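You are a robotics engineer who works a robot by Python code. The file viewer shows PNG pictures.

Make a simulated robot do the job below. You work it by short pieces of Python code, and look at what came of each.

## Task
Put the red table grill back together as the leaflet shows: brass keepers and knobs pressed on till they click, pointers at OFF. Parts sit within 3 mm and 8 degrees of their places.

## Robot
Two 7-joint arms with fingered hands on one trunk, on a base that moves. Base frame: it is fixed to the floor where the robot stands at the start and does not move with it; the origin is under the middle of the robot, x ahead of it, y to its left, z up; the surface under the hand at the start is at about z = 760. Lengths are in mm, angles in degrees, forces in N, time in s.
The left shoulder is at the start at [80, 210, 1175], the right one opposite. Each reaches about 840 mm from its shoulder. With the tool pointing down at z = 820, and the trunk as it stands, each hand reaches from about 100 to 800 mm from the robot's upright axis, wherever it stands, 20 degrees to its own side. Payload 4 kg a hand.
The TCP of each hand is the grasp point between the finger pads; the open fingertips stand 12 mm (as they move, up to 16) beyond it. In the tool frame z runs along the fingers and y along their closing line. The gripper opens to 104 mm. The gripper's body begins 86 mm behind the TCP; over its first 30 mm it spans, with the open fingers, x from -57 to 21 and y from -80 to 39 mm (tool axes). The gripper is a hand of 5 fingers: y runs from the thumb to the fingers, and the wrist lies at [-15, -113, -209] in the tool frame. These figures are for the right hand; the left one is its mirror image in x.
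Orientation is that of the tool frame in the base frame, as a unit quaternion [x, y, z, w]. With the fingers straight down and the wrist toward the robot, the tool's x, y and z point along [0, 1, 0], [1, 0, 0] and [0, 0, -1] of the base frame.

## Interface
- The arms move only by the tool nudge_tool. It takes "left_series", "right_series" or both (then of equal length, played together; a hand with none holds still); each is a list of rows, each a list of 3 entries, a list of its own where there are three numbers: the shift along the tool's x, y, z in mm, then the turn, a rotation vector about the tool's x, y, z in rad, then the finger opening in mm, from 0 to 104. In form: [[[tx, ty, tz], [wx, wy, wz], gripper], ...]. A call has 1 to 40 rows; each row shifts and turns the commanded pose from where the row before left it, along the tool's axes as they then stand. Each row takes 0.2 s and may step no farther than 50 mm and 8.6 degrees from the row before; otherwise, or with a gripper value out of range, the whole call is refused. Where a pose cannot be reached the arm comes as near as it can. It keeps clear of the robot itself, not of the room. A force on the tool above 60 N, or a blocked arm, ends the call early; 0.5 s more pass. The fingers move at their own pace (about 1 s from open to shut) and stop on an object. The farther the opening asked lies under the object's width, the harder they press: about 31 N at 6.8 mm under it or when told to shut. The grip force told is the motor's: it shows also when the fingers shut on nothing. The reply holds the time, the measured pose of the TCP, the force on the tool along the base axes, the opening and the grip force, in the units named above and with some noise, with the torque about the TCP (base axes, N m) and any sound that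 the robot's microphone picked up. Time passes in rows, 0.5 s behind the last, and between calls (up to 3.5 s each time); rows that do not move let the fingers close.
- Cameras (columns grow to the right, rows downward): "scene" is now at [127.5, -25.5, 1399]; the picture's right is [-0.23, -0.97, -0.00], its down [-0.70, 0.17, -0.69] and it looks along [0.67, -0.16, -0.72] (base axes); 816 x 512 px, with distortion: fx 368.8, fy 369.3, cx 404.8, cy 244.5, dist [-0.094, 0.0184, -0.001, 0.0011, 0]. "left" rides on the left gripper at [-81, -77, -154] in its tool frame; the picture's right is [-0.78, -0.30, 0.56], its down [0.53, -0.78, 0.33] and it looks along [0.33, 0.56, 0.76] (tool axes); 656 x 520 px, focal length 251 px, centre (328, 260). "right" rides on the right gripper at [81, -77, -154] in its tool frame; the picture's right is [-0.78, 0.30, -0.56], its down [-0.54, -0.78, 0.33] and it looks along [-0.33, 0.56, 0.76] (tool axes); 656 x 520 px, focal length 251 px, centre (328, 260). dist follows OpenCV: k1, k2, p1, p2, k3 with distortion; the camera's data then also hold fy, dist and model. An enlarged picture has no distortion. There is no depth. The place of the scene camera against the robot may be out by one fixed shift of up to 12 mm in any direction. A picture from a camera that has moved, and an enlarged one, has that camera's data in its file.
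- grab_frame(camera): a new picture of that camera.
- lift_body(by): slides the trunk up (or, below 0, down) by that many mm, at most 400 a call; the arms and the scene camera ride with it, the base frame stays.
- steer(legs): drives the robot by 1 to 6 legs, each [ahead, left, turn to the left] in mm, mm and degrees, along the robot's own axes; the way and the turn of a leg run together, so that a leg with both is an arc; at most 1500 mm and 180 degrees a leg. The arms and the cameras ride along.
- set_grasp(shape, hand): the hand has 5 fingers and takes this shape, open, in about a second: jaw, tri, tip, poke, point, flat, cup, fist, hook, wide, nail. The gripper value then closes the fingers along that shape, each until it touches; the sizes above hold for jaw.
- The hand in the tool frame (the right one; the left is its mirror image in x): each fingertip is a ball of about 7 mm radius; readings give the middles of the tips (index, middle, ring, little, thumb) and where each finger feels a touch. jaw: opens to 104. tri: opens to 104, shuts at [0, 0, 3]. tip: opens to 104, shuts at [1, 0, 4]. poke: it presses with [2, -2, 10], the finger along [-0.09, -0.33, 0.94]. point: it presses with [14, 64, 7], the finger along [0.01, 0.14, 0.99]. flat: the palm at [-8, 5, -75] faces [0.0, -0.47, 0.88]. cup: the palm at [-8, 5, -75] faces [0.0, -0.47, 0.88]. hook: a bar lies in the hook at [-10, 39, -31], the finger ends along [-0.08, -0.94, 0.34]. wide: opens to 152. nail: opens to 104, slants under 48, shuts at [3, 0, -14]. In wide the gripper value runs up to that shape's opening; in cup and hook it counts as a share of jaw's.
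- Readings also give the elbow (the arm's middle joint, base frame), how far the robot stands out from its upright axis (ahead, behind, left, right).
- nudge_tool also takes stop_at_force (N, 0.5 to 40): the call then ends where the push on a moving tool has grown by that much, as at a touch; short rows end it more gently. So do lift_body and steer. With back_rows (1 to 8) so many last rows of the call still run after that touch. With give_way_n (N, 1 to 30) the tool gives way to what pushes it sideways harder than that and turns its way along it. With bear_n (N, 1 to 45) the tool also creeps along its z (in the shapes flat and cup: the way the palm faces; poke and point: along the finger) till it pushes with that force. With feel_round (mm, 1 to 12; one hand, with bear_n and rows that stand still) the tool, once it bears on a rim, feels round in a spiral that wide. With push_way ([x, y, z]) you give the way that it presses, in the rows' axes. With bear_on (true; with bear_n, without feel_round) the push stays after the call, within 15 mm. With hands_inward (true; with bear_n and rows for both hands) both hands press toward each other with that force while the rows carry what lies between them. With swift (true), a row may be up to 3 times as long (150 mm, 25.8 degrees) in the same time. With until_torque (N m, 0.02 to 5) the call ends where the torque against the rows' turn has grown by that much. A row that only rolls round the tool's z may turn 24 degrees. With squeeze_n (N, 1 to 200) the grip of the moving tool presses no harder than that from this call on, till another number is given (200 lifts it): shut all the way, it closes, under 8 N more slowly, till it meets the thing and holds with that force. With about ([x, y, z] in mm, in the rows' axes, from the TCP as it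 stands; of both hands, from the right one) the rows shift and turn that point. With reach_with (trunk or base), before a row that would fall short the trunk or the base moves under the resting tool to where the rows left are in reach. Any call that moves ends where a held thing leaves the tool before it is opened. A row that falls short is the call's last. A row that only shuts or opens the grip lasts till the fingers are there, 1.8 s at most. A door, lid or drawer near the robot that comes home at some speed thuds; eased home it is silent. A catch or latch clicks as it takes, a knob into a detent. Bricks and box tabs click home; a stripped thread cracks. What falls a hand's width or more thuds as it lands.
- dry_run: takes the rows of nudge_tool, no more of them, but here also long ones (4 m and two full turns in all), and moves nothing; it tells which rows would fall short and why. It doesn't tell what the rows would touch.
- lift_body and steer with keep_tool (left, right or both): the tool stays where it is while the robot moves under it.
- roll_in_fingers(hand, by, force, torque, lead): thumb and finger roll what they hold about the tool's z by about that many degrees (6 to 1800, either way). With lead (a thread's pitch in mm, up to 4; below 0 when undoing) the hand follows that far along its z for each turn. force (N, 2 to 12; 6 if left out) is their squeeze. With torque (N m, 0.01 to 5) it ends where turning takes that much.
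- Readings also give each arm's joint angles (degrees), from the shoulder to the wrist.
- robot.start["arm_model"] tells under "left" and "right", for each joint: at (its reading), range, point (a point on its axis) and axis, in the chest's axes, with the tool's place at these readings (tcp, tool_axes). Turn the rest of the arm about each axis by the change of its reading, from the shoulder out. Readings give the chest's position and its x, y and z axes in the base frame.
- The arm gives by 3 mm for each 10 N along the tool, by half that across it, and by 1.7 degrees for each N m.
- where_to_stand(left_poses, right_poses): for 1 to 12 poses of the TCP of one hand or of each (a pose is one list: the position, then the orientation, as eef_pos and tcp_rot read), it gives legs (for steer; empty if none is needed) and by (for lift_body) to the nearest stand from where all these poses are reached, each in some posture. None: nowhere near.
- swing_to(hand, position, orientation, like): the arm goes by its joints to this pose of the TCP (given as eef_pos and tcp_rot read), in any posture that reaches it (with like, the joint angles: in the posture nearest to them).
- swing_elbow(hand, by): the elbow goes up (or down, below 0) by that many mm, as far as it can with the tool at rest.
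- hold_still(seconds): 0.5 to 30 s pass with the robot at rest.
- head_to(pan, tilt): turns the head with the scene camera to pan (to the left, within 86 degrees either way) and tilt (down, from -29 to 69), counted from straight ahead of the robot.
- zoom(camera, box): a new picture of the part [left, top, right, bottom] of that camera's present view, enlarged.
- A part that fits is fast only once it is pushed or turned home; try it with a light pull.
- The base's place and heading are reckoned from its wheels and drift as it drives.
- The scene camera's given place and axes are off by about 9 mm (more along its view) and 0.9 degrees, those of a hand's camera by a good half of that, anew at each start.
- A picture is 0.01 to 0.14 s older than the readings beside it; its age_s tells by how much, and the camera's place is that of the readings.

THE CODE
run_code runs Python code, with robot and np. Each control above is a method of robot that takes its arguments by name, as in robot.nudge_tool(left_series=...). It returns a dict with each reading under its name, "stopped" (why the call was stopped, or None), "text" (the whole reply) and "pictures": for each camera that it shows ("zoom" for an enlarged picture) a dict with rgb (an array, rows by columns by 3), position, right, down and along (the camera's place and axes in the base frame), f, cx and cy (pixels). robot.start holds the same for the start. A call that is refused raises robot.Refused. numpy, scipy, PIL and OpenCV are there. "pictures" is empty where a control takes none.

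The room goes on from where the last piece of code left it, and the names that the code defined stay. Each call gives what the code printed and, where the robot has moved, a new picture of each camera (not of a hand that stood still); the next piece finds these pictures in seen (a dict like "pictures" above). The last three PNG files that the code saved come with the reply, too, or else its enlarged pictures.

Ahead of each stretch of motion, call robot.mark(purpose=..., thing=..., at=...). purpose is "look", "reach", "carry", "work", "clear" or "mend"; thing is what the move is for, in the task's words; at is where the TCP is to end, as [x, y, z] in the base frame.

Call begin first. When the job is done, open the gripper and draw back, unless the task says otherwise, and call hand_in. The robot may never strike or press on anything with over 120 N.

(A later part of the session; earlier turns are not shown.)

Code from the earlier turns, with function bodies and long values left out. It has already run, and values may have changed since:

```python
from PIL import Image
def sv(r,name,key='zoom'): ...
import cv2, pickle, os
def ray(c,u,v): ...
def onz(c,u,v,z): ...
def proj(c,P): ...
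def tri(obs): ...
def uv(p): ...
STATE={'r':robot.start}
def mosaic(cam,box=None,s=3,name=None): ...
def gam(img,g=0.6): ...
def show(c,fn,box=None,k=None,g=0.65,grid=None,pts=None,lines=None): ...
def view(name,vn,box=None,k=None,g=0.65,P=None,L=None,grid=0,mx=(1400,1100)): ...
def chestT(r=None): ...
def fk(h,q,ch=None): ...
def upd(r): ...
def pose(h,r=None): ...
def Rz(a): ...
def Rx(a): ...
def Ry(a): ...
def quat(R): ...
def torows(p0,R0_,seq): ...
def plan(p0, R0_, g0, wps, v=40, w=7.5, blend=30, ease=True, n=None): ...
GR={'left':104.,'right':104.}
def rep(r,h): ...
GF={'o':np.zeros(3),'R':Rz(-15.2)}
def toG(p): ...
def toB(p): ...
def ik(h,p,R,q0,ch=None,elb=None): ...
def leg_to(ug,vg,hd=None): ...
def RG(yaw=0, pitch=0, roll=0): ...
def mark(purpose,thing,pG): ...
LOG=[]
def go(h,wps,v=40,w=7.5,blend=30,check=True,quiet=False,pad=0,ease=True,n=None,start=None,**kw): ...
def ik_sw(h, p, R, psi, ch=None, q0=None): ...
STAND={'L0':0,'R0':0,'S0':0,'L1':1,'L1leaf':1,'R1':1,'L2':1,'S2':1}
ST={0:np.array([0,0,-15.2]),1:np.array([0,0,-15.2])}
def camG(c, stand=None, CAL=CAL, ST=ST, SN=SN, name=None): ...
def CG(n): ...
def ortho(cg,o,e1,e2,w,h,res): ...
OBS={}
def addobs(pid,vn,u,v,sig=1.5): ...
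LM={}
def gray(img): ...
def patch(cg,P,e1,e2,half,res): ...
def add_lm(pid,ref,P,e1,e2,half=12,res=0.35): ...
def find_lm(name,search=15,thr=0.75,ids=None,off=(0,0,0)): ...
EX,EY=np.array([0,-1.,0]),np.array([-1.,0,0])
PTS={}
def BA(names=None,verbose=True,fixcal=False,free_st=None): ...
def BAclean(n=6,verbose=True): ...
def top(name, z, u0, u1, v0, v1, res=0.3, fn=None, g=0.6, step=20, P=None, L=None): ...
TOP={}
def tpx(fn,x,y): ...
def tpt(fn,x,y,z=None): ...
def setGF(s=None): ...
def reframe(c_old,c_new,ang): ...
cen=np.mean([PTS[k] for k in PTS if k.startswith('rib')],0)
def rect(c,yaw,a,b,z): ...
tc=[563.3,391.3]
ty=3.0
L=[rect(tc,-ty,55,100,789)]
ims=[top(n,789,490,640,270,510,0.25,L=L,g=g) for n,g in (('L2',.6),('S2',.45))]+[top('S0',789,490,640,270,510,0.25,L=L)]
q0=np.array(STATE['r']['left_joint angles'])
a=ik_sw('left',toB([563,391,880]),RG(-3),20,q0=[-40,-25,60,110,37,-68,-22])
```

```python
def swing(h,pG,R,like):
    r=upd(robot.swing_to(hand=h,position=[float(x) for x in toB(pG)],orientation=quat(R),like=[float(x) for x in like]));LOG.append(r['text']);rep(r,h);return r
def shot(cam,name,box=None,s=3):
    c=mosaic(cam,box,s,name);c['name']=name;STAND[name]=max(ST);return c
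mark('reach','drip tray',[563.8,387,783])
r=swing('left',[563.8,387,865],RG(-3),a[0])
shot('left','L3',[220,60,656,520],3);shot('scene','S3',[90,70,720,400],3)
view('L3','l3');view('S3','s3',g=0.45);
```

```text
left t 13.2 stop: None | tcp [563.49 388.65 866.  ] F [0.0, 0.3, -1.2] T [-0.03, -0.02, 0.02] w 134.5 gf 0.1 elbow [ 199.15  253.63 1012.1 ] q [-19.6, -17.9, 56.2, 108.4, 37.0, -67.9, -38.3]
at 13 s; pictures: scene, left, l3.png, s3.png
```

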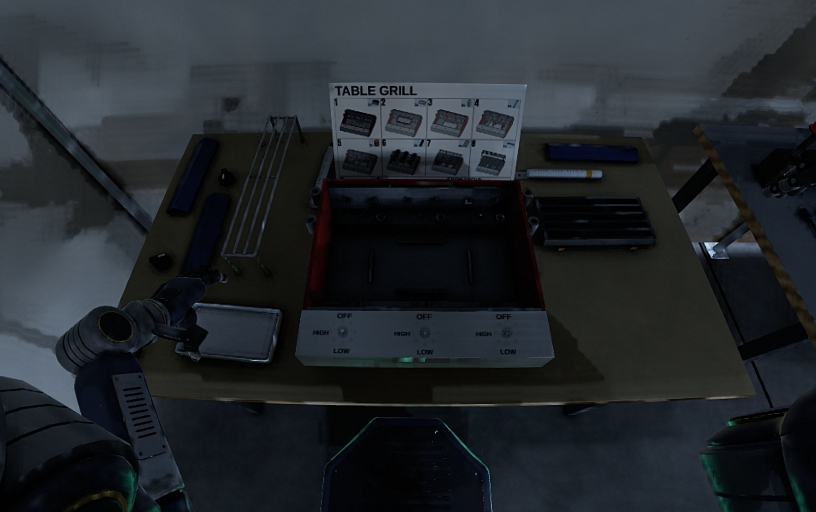

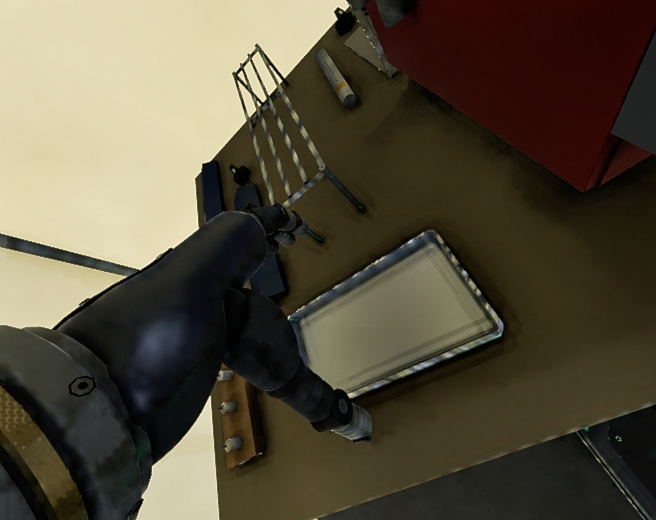

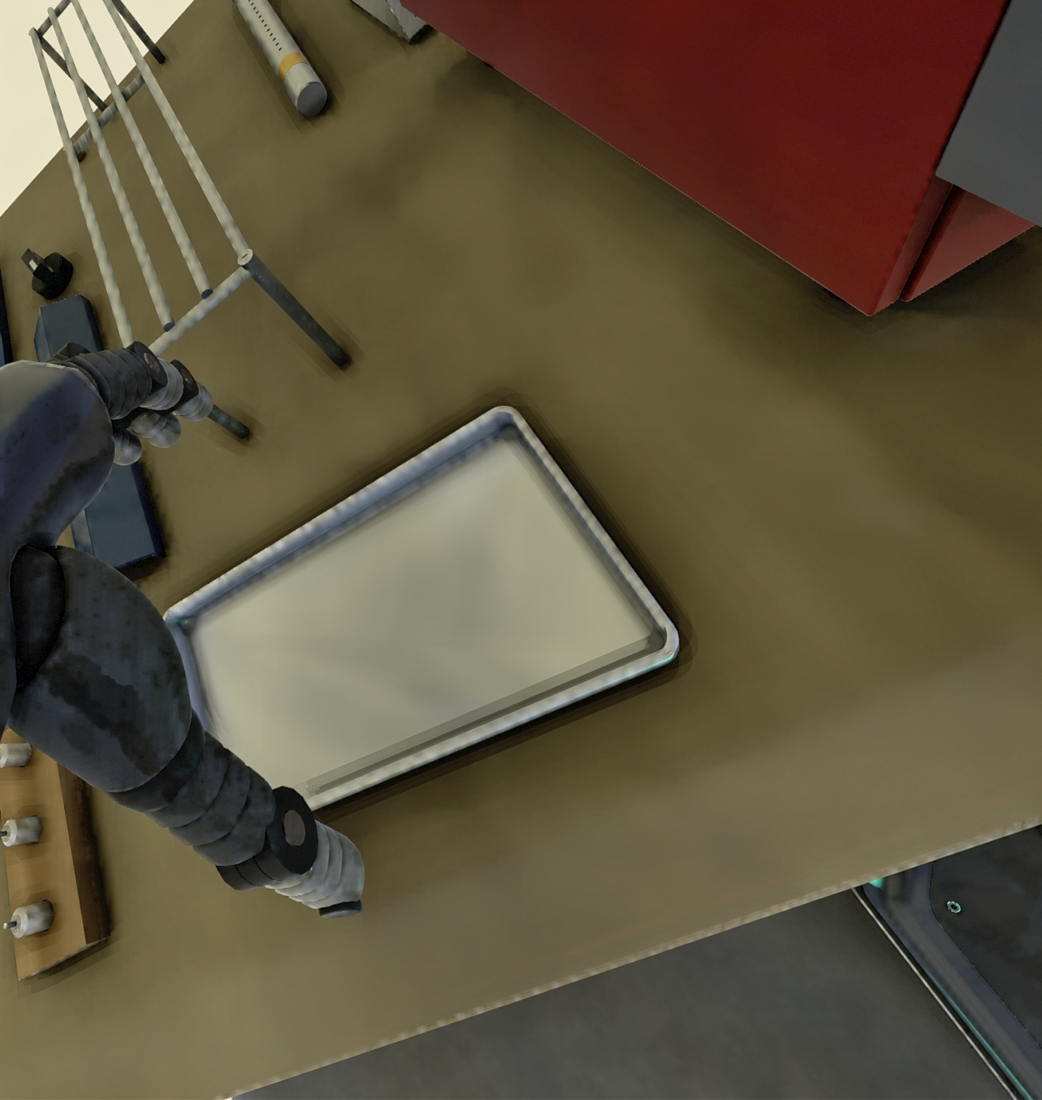

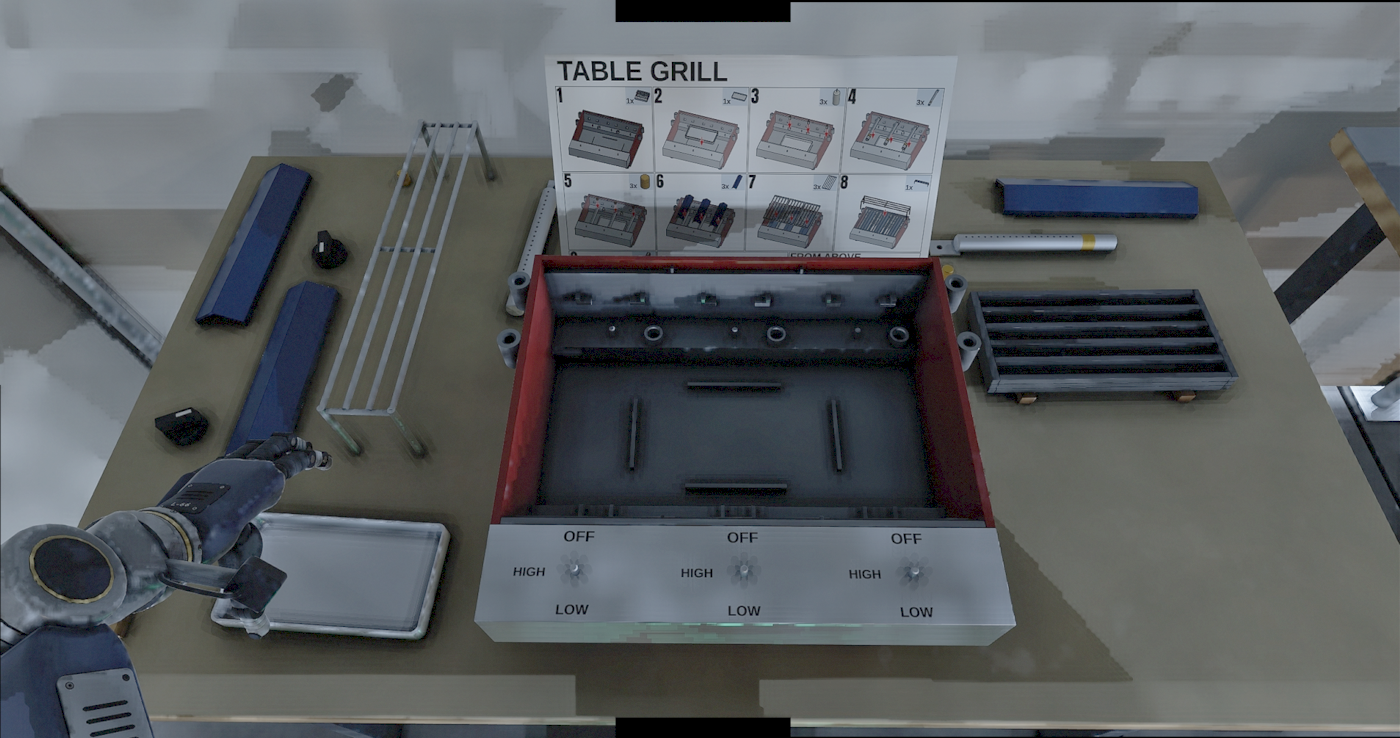

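```python
def poseG(h,r=None):
    p,R=pose(h,r);return toG(p),GF['R'].T@R
def circ(c,n,r,N=40):
    n=np.array(n,float);n/=np.linalg.norm(n);a=np.cross(n,[1,0,0] if abs(n[0])<.9 else [0,1,0]);a/=np.linalg.norm(a);b=np.cross(n,a)
    return np.array([np.array(c)+r*(np.cos(t)*a+np.sin(t)*b) for t in np.linspace(0,2*np.pi,N)])
def tipsG(h,r=None):
    r=r or STATE['r'];p,R=poseG(h,r);return p+np.array(r[h+'_fingertips'])@R.T
def around(name,P,rad,vn,L=None,Pm=None,g=0.6,mx=(700,700)):
    cg=CG(name);q=proj(cg,P)[0];h=cg['f']*rad/((np.array(P)-cg['position'])@cg['along'])
    d=view(cg,vn,[q[0]-h,q[1]-h,q[0]+h,q[1]+h],g=g,L=L,P=Pm,mx=mx);d['src']=name;return d
def zshot(cam,name,PG,s=6):
    # one sharp picture centred on a point of frame G
    c=robot.grab_frame(camera=cam)['pictures'][cam];c['cam']=cam;q=proj(camG(c,max(ST)),PG);q0=q.min(0);q1=q.max(0)
    return shot(cam,name,[q0[0]-1,q0[1]-1,q1[0]+1,q1[1]+1],s)
T=tipsG('left');cg=CG('L3')
zshot('scene','S3h',T,5)
ims=[]
for n in('L3','S3h'):
    L=[circ(t,t-CG(n)['position'],7) for t in T]
    ims.append(np.hstack([around(n,T[i],35,None,L=L,mx=(600,600),g=0.45)['img'][:598,:598] for i in (1,4)]))
Image.fromarray(np.vstack(ims)).save('a.png')
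top('L3',791,490,640,270,510,0.2,'t1',L=[rect([563.8,391.3],-3,55,100,791)]);
```

```text
at 13 s; pictures: a.png, t1.png
```

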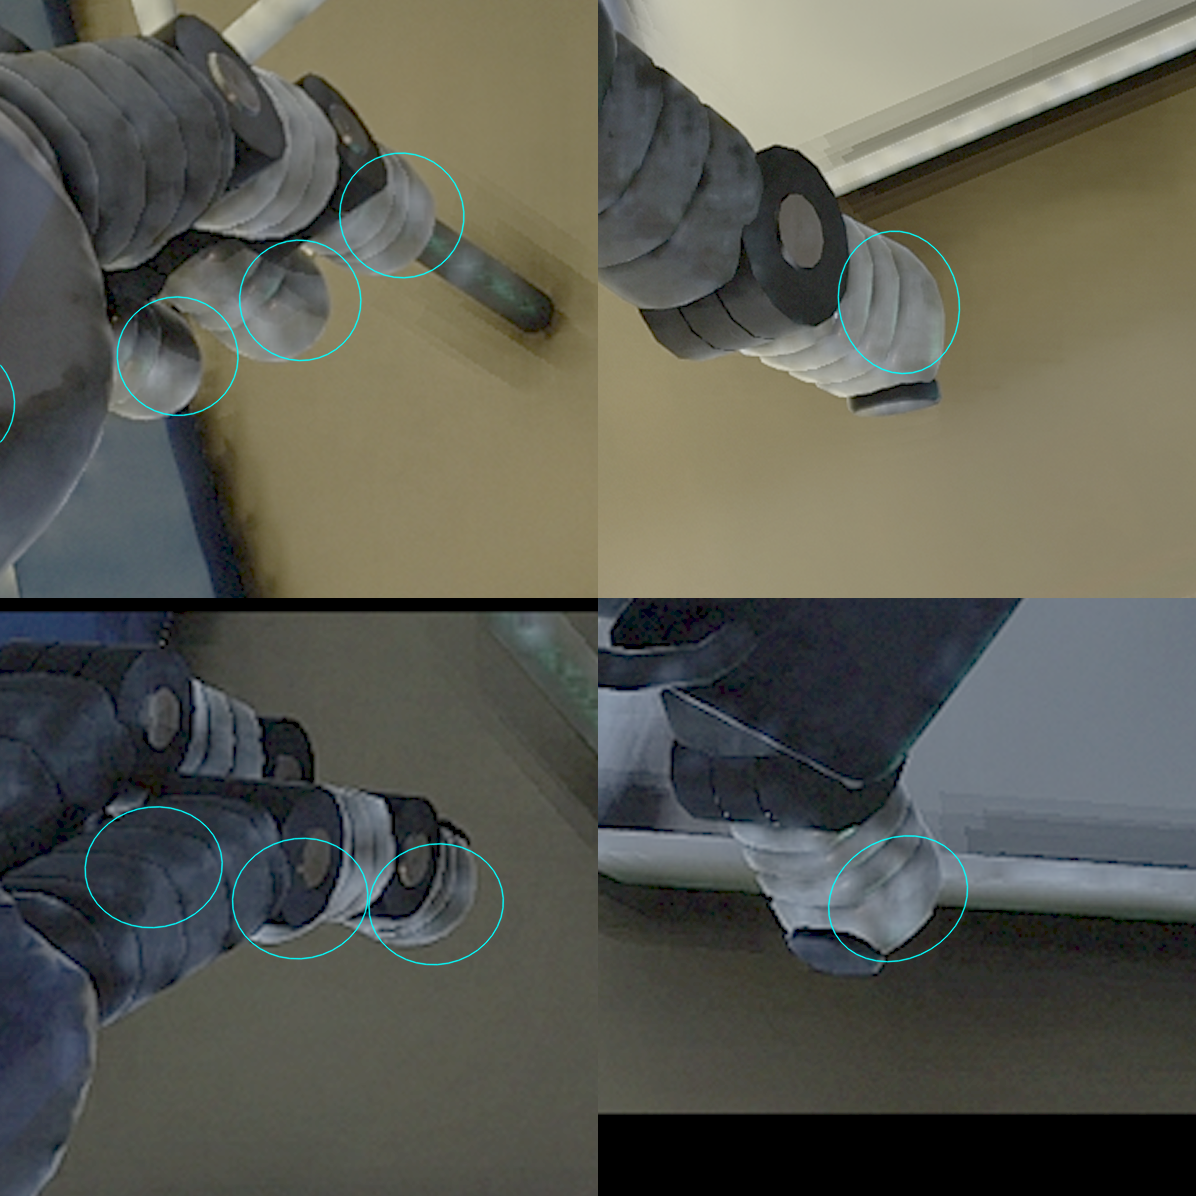

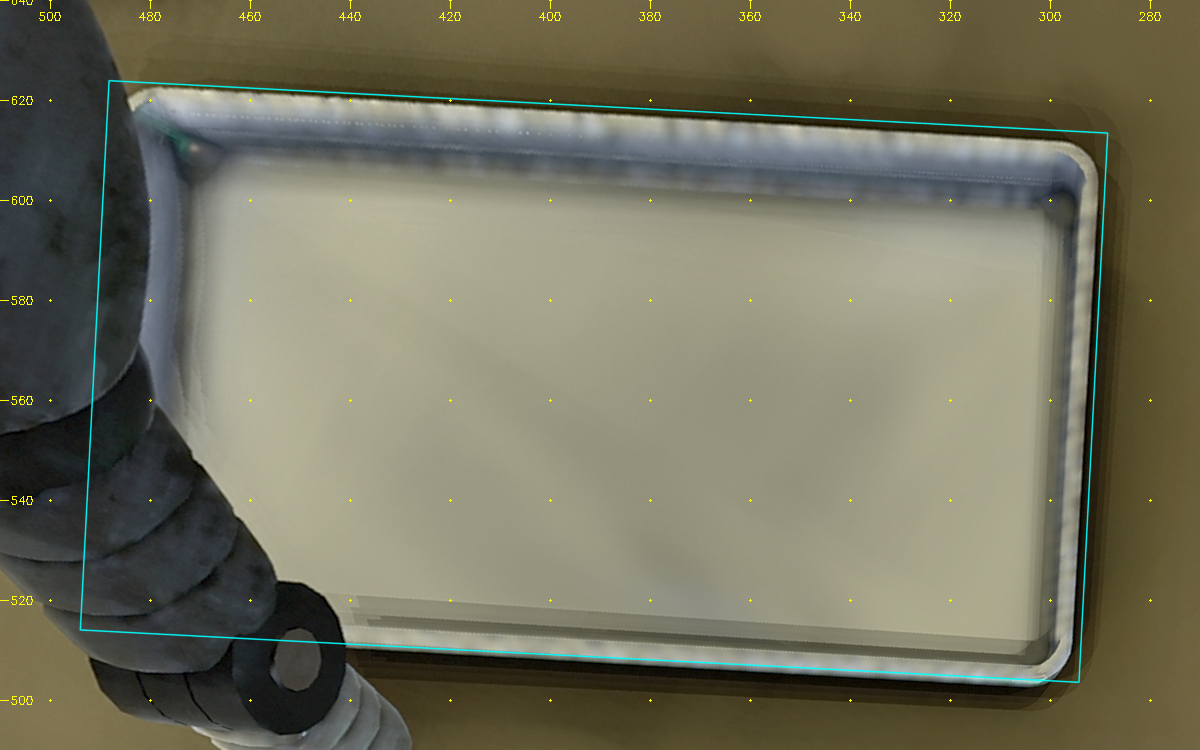

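```python
r=go('left',[([563.2,386,781],RG(-2.9),126)],v=25)
print(r['left_fingertips'])
def grip(h,g,n=1,quiet=False,**kw):
    r=upd(robot.nudge_tool(**{h+'_series':[[[0,0,0],[0,0,0],float(g)]]*n},**kw));GR[h]=float(g);LOG.append(r['text'])
    if not quiet: rep(r,h);print('   tips',r[h+'_fingertips'])
    return r
r=grip('left',95,squeeze_n=14)
print(r['text'])
```

```text
left t 14.9 stop: None | tcp [564.37 384.23 780.7 ] F [0.0, 0.5, 0.4] T [0.0, -0.03, -0.01] w 128.4 gf 0.1 elbow [ 194.02  260.6  1014.  ] q [-18.6, -19.3, 49.6, 93.8, 40.1, -52.3, -44.3]
   extra {"left joints allow a turn about the tool's z of": [110.0, -220.0]}
[[-6.3, 69.5, -3.7], [11.0, 70.5, -3.4], [27.3, 71.8, -6.8], [42.6, 66.7, -26.9], [-0.4, -67.9, -2.5]]
left t 16.2 stop: None | tcp [564.64 385.64 780.3 ] F [-1.2, 0.2, 1.5] T [0.04, 0.1, 0.03] w 100.4 gf 14.2 elbow [ 194.02  260.6  1014.  ] q [-18.6, -19.3, 49.8, 93.8, 40.0, -52.6, -44.3]
   extra {'left_mean force': [-0.6, 0.03, 1.23], 'left_touch': [[-6.1, 55.5, -0.5], [11.2, 54.8, 3.2], [26.9, 55.5, -0.8], None, [-0.6, -55.3, 0.4]], 'right_mean force': [-0.22, 0.12, 0.15], "left joints allow a turn about the tool's z of": [110.0, -220.0]}
   tips [[-5.5, 60.2, 2.4], [10.9, 60.8, 3.2], [26.7, 60.0, -1.2], [43.1, 54.2, -17.5], [-1.0, -60.8, 1.1]]
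clock: 16.2
left_eef_pos: [629.7, 138.3, 780.3]
left_tcp_rot: [0.803, 0.596, -0.004, 0.0]
left_contact_force: [-1.2, 0.2, 1.5]
left_mean force: [-0.6, 0.03, 1.23]
left_wrist_torque: [0.04, 0.1, 0.03]
left_grip_width: 100.4
left_gripper_force: 14.2
left_shape: wide
left_fingertips: [[-5.5, 60.2, 2.4], [10.9, 60.8, 3.2], [26.7, 60.0, -1.2], [43.1, 54.2, -17.5], [-1.0, -60.8, 1.1]]
left_touch: [[-6.1, 55.5, -0.5], [11.2, 54.8, 3.2], [26.9, 55.5, -0.8], -, [-0.6, -55.3, 0.4]]
left_joint angles: [-18.6, -19.3, 49.8, 93.8, 40.0, -52.6, -44.3]
left_elbow: [239.9, 105.9, 1014.0]
right_eef_pos: [425.5, -658.0, 1167.7]
right_tcp_rot: [0.79, 0.613, 0.001, -0.002]
right_contact_force: [0.1, -0.3, -0.8]
right_mean force: [-0.22, 0.12, 0.15]
right_wrist_torque: [0.0, 0.0, 0.01]
right_grip_width: 103.6
right_gripper_force: 0.2
right_shape: jaw
right_fingertips: [[6.3, 57.3, 3.4], [-11.0, 59.1, 4.7], [-29.0, 58.6, 0.3], [-43.7, 58.1, -18.8], [-0.8, -58.6, 2.6]]
right_joint angles: [83.6, 54.9, -27.6, 109.6, 64.2, -115.3, -9.8]
right_elbow: [187.0, -583.7, 1110.6]
left joints allow a turn about the tool's z of: [110.0, -220.0]
trunk travel left (down, up): [-670.0, 170.0]
robot x, y, heading: [209.6, -129.9, -14.3]
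stands out: [419.0, 270.0, 436.0, 521.0]
chest position: [208.6, -129.3, 1295.6]
chest axes: [[0.9683, -0.2498, -0.0009], [0.2498, 0.9683, 0.0007], [0.0007, -0.001, 1.0]]
head pan, tilt: [0.1, 58.0]
at 16 s; pictures: scene, left
```

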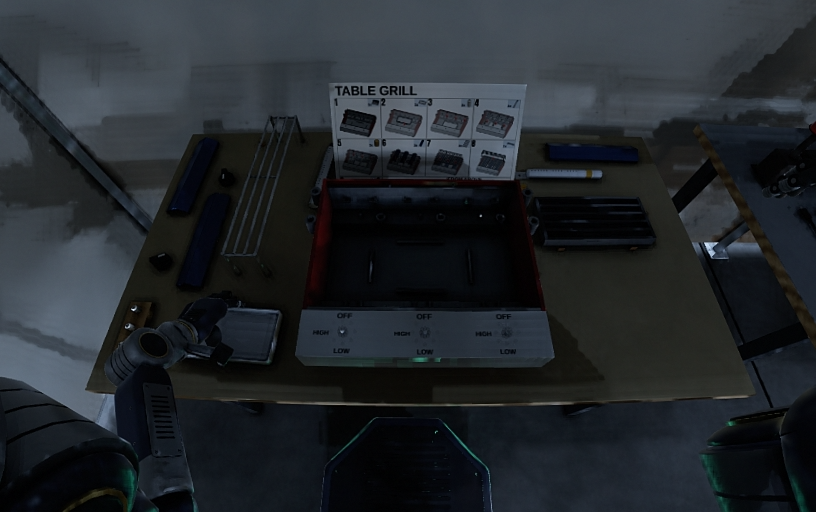

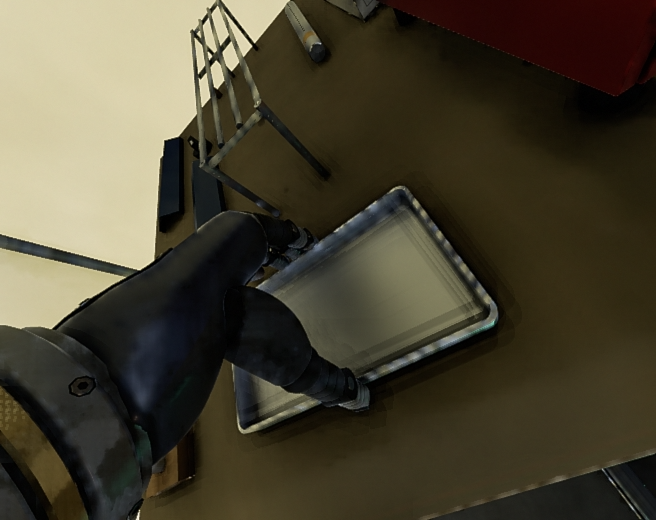

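```python
shot('left','L4',[220,130,560,470],3)
mark('carry','drip tray',[700,-5,835])
r=go('left',[([566,384,975],RG(-2.5)),([690,120,1000],RG(0)),([700,-5,985],RG(0)),([700,-5,872],RG(0))],v=40,blend=50)
print(r['left_touch'],r['left_fingertips'])
shot('left','L5',[220,0,656,470],3);shot('scene','S5',[280,150,560,340],3)
view('L4','l4');view('L5','l5',g=0.5);
```

```text
left t 21.0 stop: None | tcp [698.35  -7.15 870.7 ] F [-0.7, -0.4, -0.5] T [-0.02, -0.04, 0.0] w 100.3 gf 13.9 elbow [ 330.09  158.17 1005.4 ] q [-62.3, 19.0, 31.5, 84.2, -29.5, -68.1, 32.7]
   extra {'left_touch': [[-6.3, 54.5, -1.3], [10.9, 56.2, 2.6], [26.9, 55.5, -1.0], None, [0.5, -53.8, 0.0]], "left joints allow a turn about the tool's z of": [170.0, -120.0]}
[[-6.3, 54.5, -1.3], [10.9, 56.2, 2.6], [26.9, 55.5, -1.0], None, [0.5, -53.8, 0.0]] [[-5.8, 60.9, 2.1], [10.9, 60.8, 3.2], [27.2, 60.4, -1.7], [43.1, 54.2, -17.5], [0.8, -59.9, 1.3]]
at 21 s; pictures: scene, left, l4.png, l5.png
```

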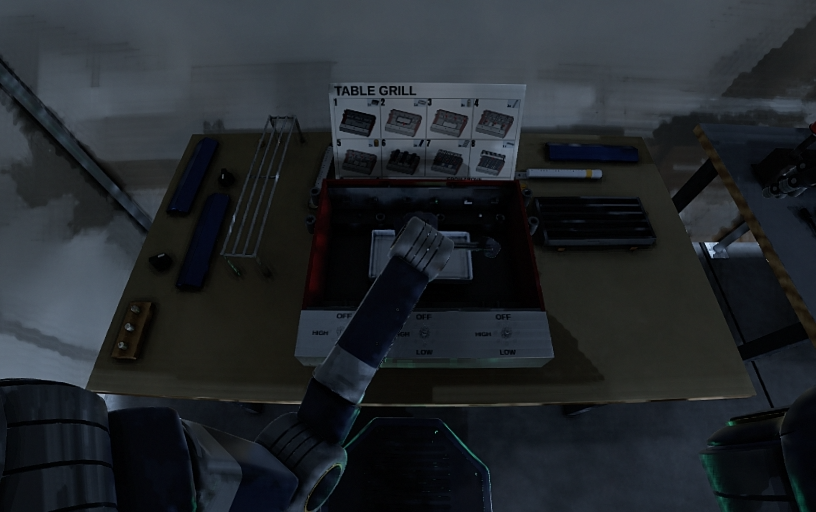

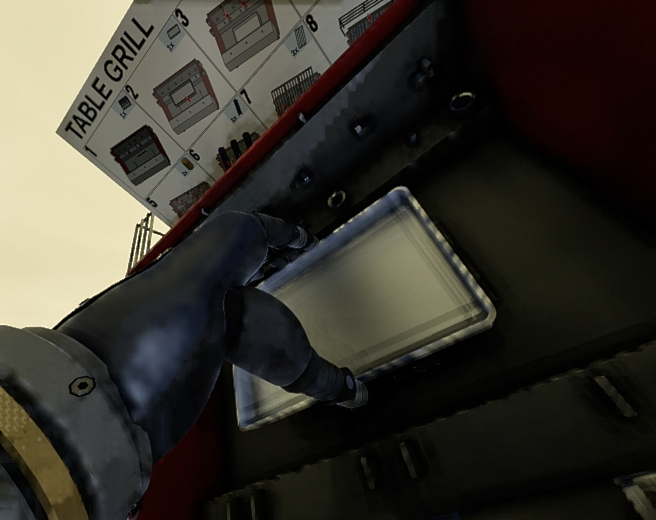

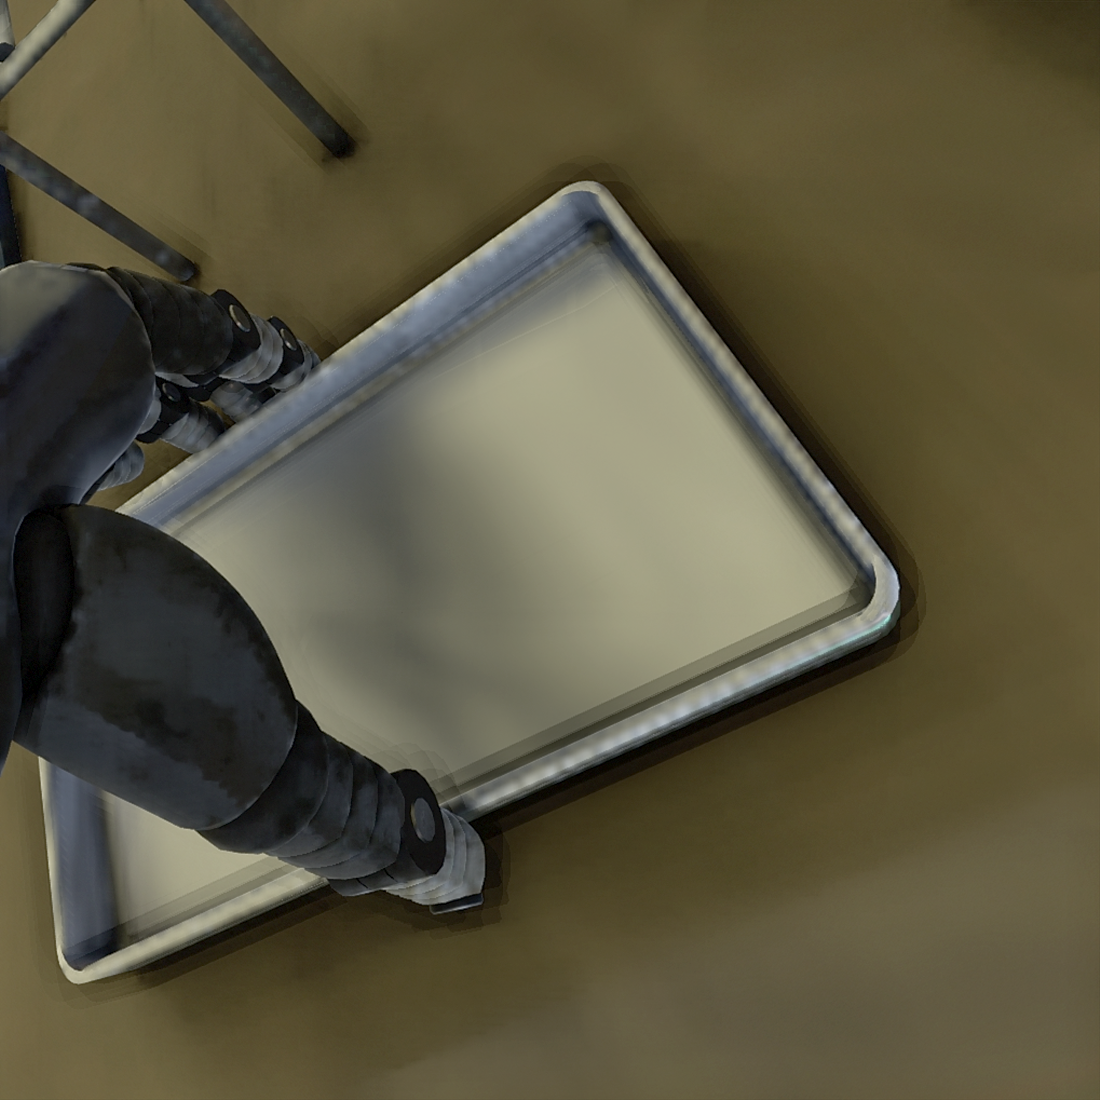

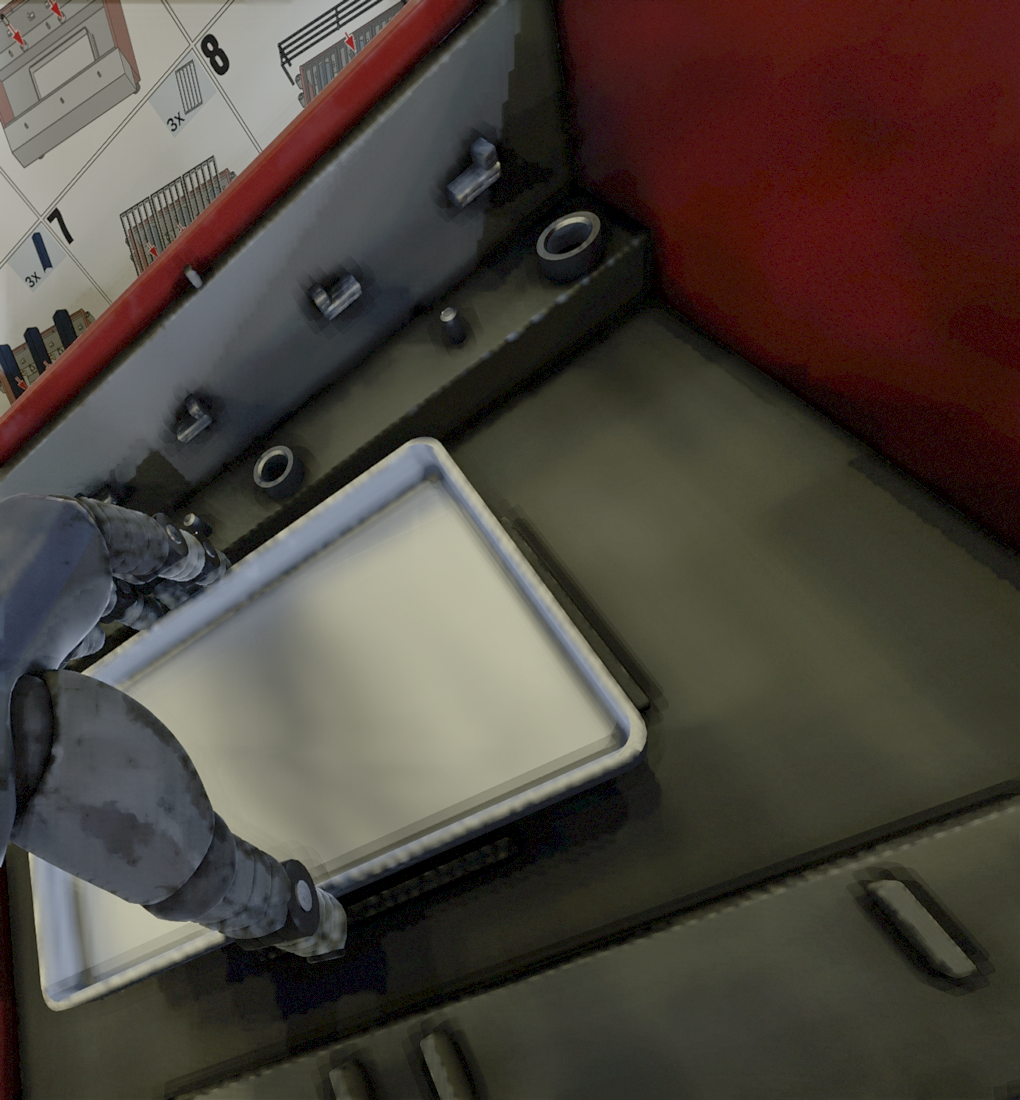

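```python
from scipy.ndimage import map_coordinates
from scipy.optimize import minimize
def fitcirc(name,P,rin,rout,search=5,pol=1,show_=False):
    # bright annulus/disc on a level plane; returns pixel of its centre and the point
    cg=CG(name);res=0.1;img,H,n=patch(cg,P,EX,EY,rout+search+2.5,res);g=cv2.GaussianBlur(gray(img),(0,0),2)
    m=int((rout+1.2)/res);yy,xx=np.mgrid[-m:m+1,-m:m+1];rr=np.hypot(xx,yy)*res
    def band(a,b): 
        k=((rr>=a)&(rr<b)).astype(np.float32);return k/max(k.sum(),1)
    K=band(rout-0.9,rout)-band(rout,rout+0.9)
    if rin>0: K=K+band(rin,rin+0.9)-band(rin-0.9,rin)
    sc=cv2.matchTemplate(g,pol*K.astype(np.float32),cv2.TM_CCORR);_,s,_,(x,y)=cv2.minMaxLoc(sc)
    w=H@np.array([x+m,y+m,1.]);u,v=w[:2]/w[2]
    o=gam(img,0.5).copy();cv2.circle(o,(x+m,y+m),int(rout/res),(0,255,255),1)
    if rin>0: cv2.circle(o,(x+m,y+m),int(rin/res),(0,255,255),1)
    return (u,v),onz(cg,u,v,P[2]),s,cv2.resize(o,(240,240),interpolation=cv2.INTER_AREA)
def tile(ims,fn,nc=5):
    h=max(i.shape[0] for i in ims);w=max(i.shape[1] for i in ims);nr=-(-len(ims)//nc);o=np.zeros((nr*h,min(nc,len(ims))*w,3),np.uint8)
    for k,i in enumerate(ims): o[k//nc*h:k//nc*h+i.shape[0],k%nc*w:k%nc*w+i.shape[1]]=i
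    Image.fromarray(o).save(fn+'.png')
print(find_lm('L5',search=8),find_lm('S3',search=8),find_lm('S5',search=8))
ims=[]
for n,ks in (('L5',['ringM','ringR','pegR','pegM']),('S3',['ringL','ringM','ringR','pegL','pegM']),('S5',['ringL','ringR'])):
    for k in ks:
        q,P,s,im=fitcirc(n,PTS[k],*( (7,10.2) if k[0]=='r' else (0,3)));ims.append(im);print(n,k,P-PTS[k],round(s));addobs(k,n,*q,sig=1.0)
tile(ims,'a',6)
L=[rect([698.8,-1.5],0,55,100,878)]
tile([top('L5',878,625,775,-125,125,0.25,L=L,g=.5),top('S5',878,625,775,-125,125,0.25,L=L,g=.4)],'b',1)
```

```text
8 51 13
L5 ringM [-0.7 -1.2  0. ] 52
L5 ringR [-0.3 -0.2  0. ] 51
L5 pegR [-0.2 -0.9  0. ] 48
L5 pegM [-0.2 -1.1  0. ] 55
S3 ringL [ 0.1 -0.1  0. ] 45
S3 ringM [ 0.2 -0.3  0. ] 48
S3 ringR [0.5 0.1 0. ] 33
S3 pegL [0.8 0.1 0. ] 59
S3 pegM [ 0.6 -0.1  0. ] 52
S5 ringL [ 0.2 -0.2  0. ] 45
S5 ringR [0.8 0.  0. ] 39
at 21 s; pictures: a.png, b.png
```

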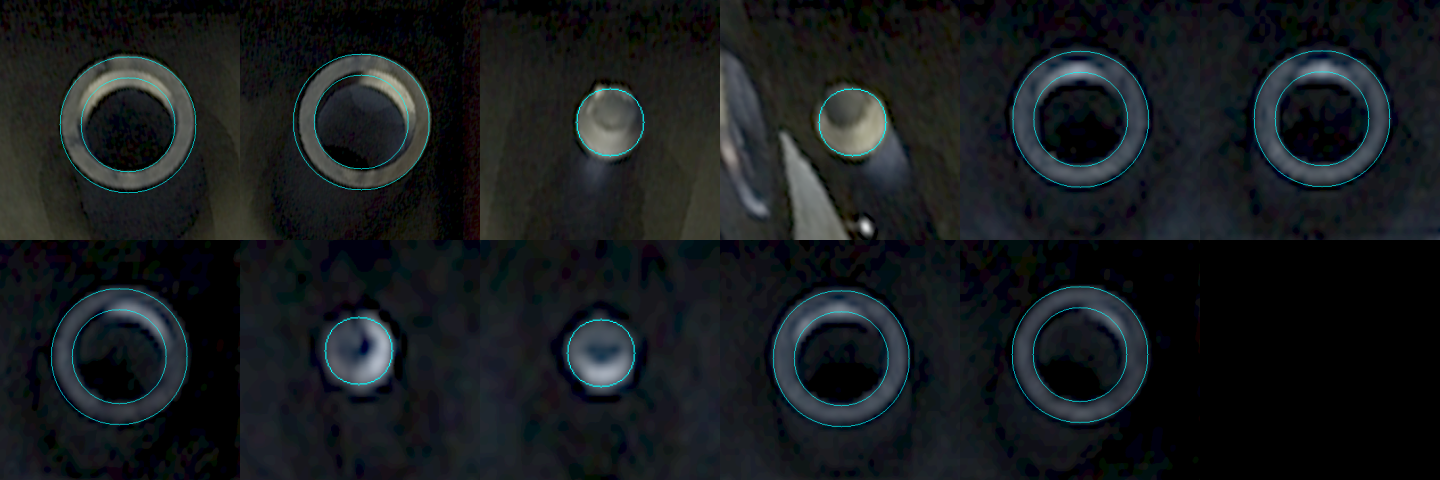

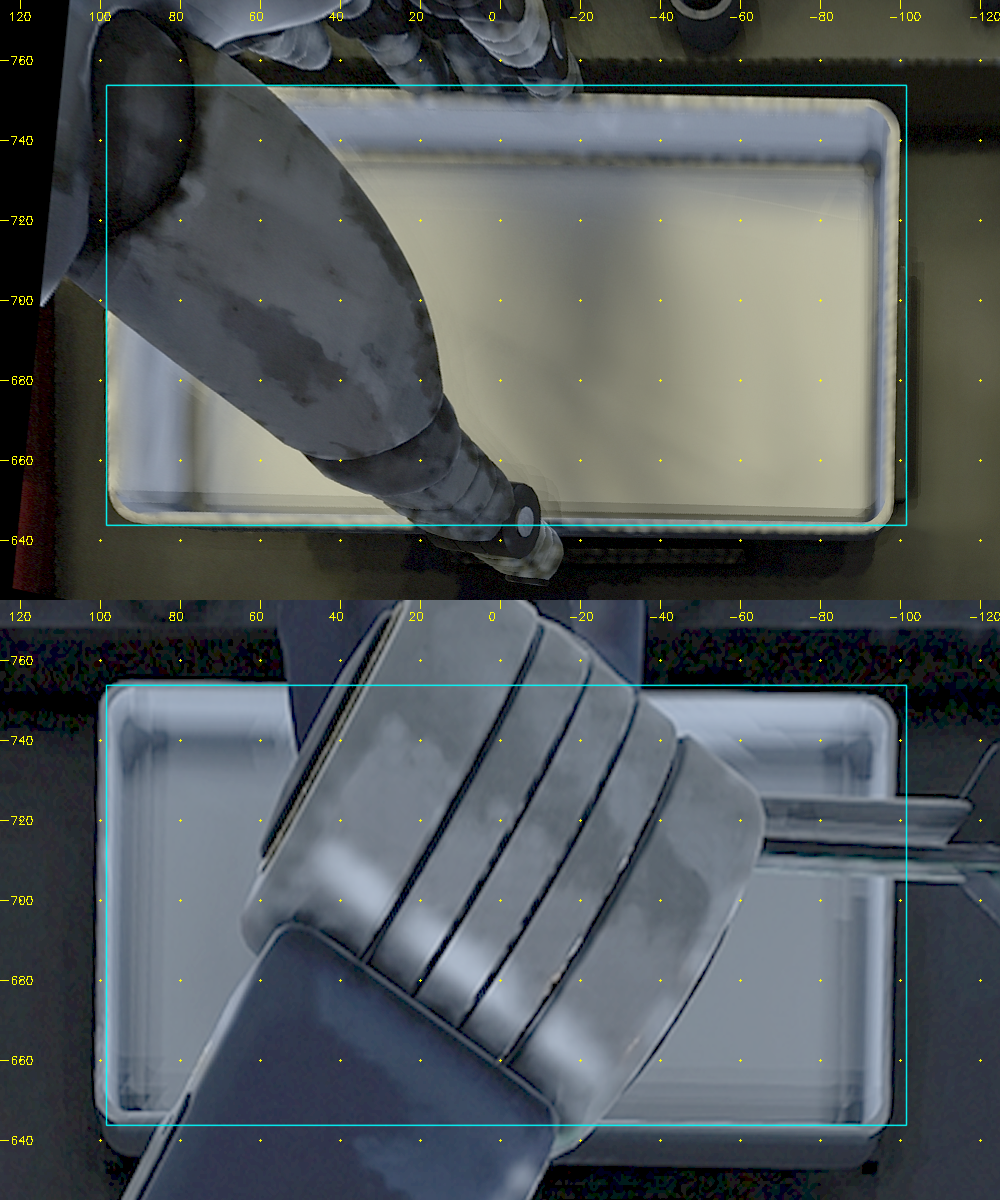

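```python
def rel(h,d=(0,0,0),dR=None):
    p,R=pose(h);Rn=R if dR is None else GF['R']@dR@GF['R'].T@R
    return toG(p)+np.array(d,float),Rn
p1,R1_=rel('left',[1.5,-0.7,-18],Rz(1.1))
r=go('left',[(p1,R1_),(p1+[0,0,-24],R1_)],v=5,blend=0,ease=False,stop_at_force=4)
shot('left','L6',[220,130,560,470],3)
z=poseG('left')[0][2]+6
tile([top('L6',z,625,775,-125,125,0.25,L=[rect([700,0],0,55,100,z)],g=.5)],'b',1)
```

```text
left t 23.5 stop: stopped in row 9 (left hand): the force on the tool changed by as much as was asked; the commanded pose now lies on the row's line, as far along as the tool got | tcp [699.01  -8.12 831.6 ] F [-0.3, 0.0, 1.0] T [0.01, 0.1, 0.03] w 100.4 gf 14.3 elbow [ 324.24  163.11 1006.4 ] q [-61.8, 18.1, 31.2, 77.7, -30.9, -62.5, 37.2]
   extra {'left_touch': [[-6.2, 56.2, -0.8], [11.6, 56.0, 2.8], [27.2, 55.8, -1.6], None, [1.1, -54.0, -0.6]], "left joints allow a turn about the tool's z of": [150.0, -100.0], 'stopped in row 9 (left hand)': "the force on the tool changed by as much as was asked; the commanded pose now lies on the row's line, as far along as the tool got"}
at 24 s; pictures: scene, left, b.png
```

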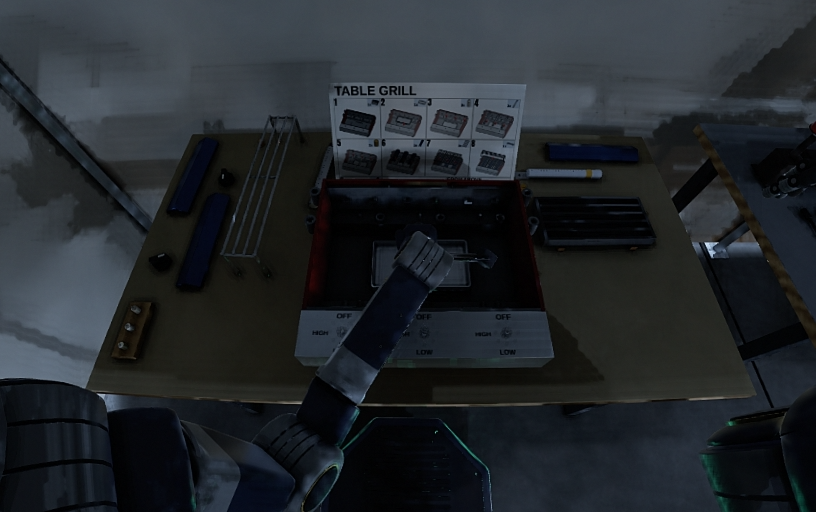

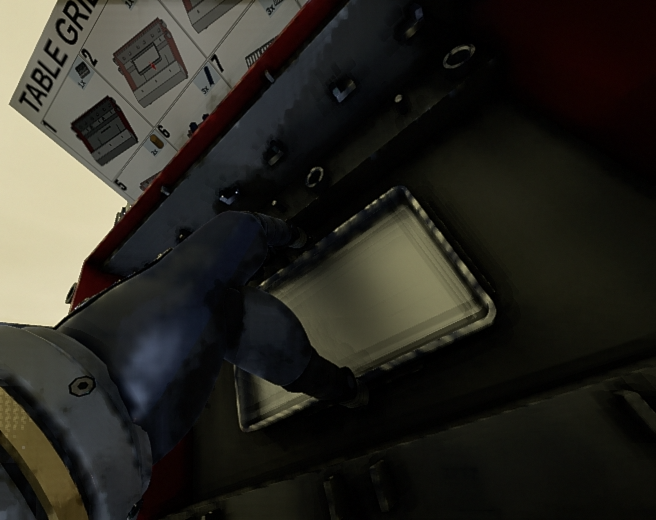

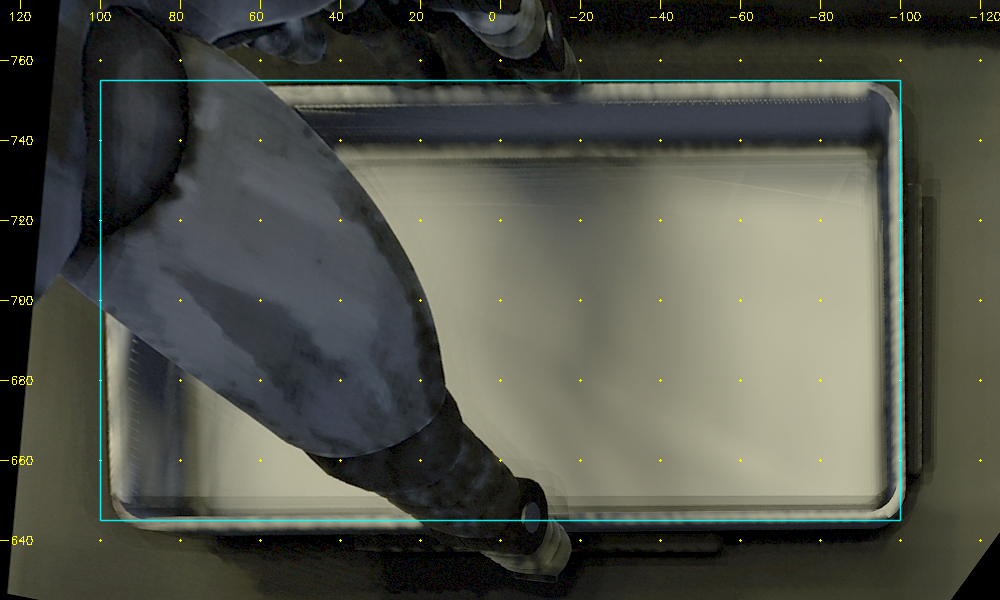

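```python
mark('clear','drip tray',[670,90,1000])
r=grip('left',120,quiet=True)
p,R=poseG('left')
r=go('left',[([699,-8,960],RG(0),120),([670,90,1000],RG(10),104)],v=40,blend=40)
mark('reach','electrode',[520,610,800])
r=upd(robot.set_grasp(shape='tip',hand='left'));GR['left']=104.;print(r['left_fingertips'],r['left_grip_width'])
shot('left','L7',[220,0,656,470],3);shot('scene','S7',[250,130,560,340],3)
view('L7','l7',g=0.5);view('S7','s7',g=0.4);
```

```text
left t 27.0 stop: None | tcp [ 669.28   91.25 1001.3 ] F [0.9, -0.6, 0.5] T [0.0, 0.01, -0.01] w 97.0 gf 0.1 elbow [ 339.39  152.23 1007.7 ] q [-58.4, 20.6, 33.9, 111.8, -30.8, -94.4, 22.0]
   extra {"left joints allow a turn about the tool's z of": [90.0, -170.0]}
[[-0.8, 58.8, 1.4], [8.8, -4.3, -45.2], [25.7, -7.0, -53.2], [36.1, -8.8, -57.2], [-0.4, -60.5, 2.0]] 98.4
at 28 s; pictures: scene, left, l7.png, s7.png
```

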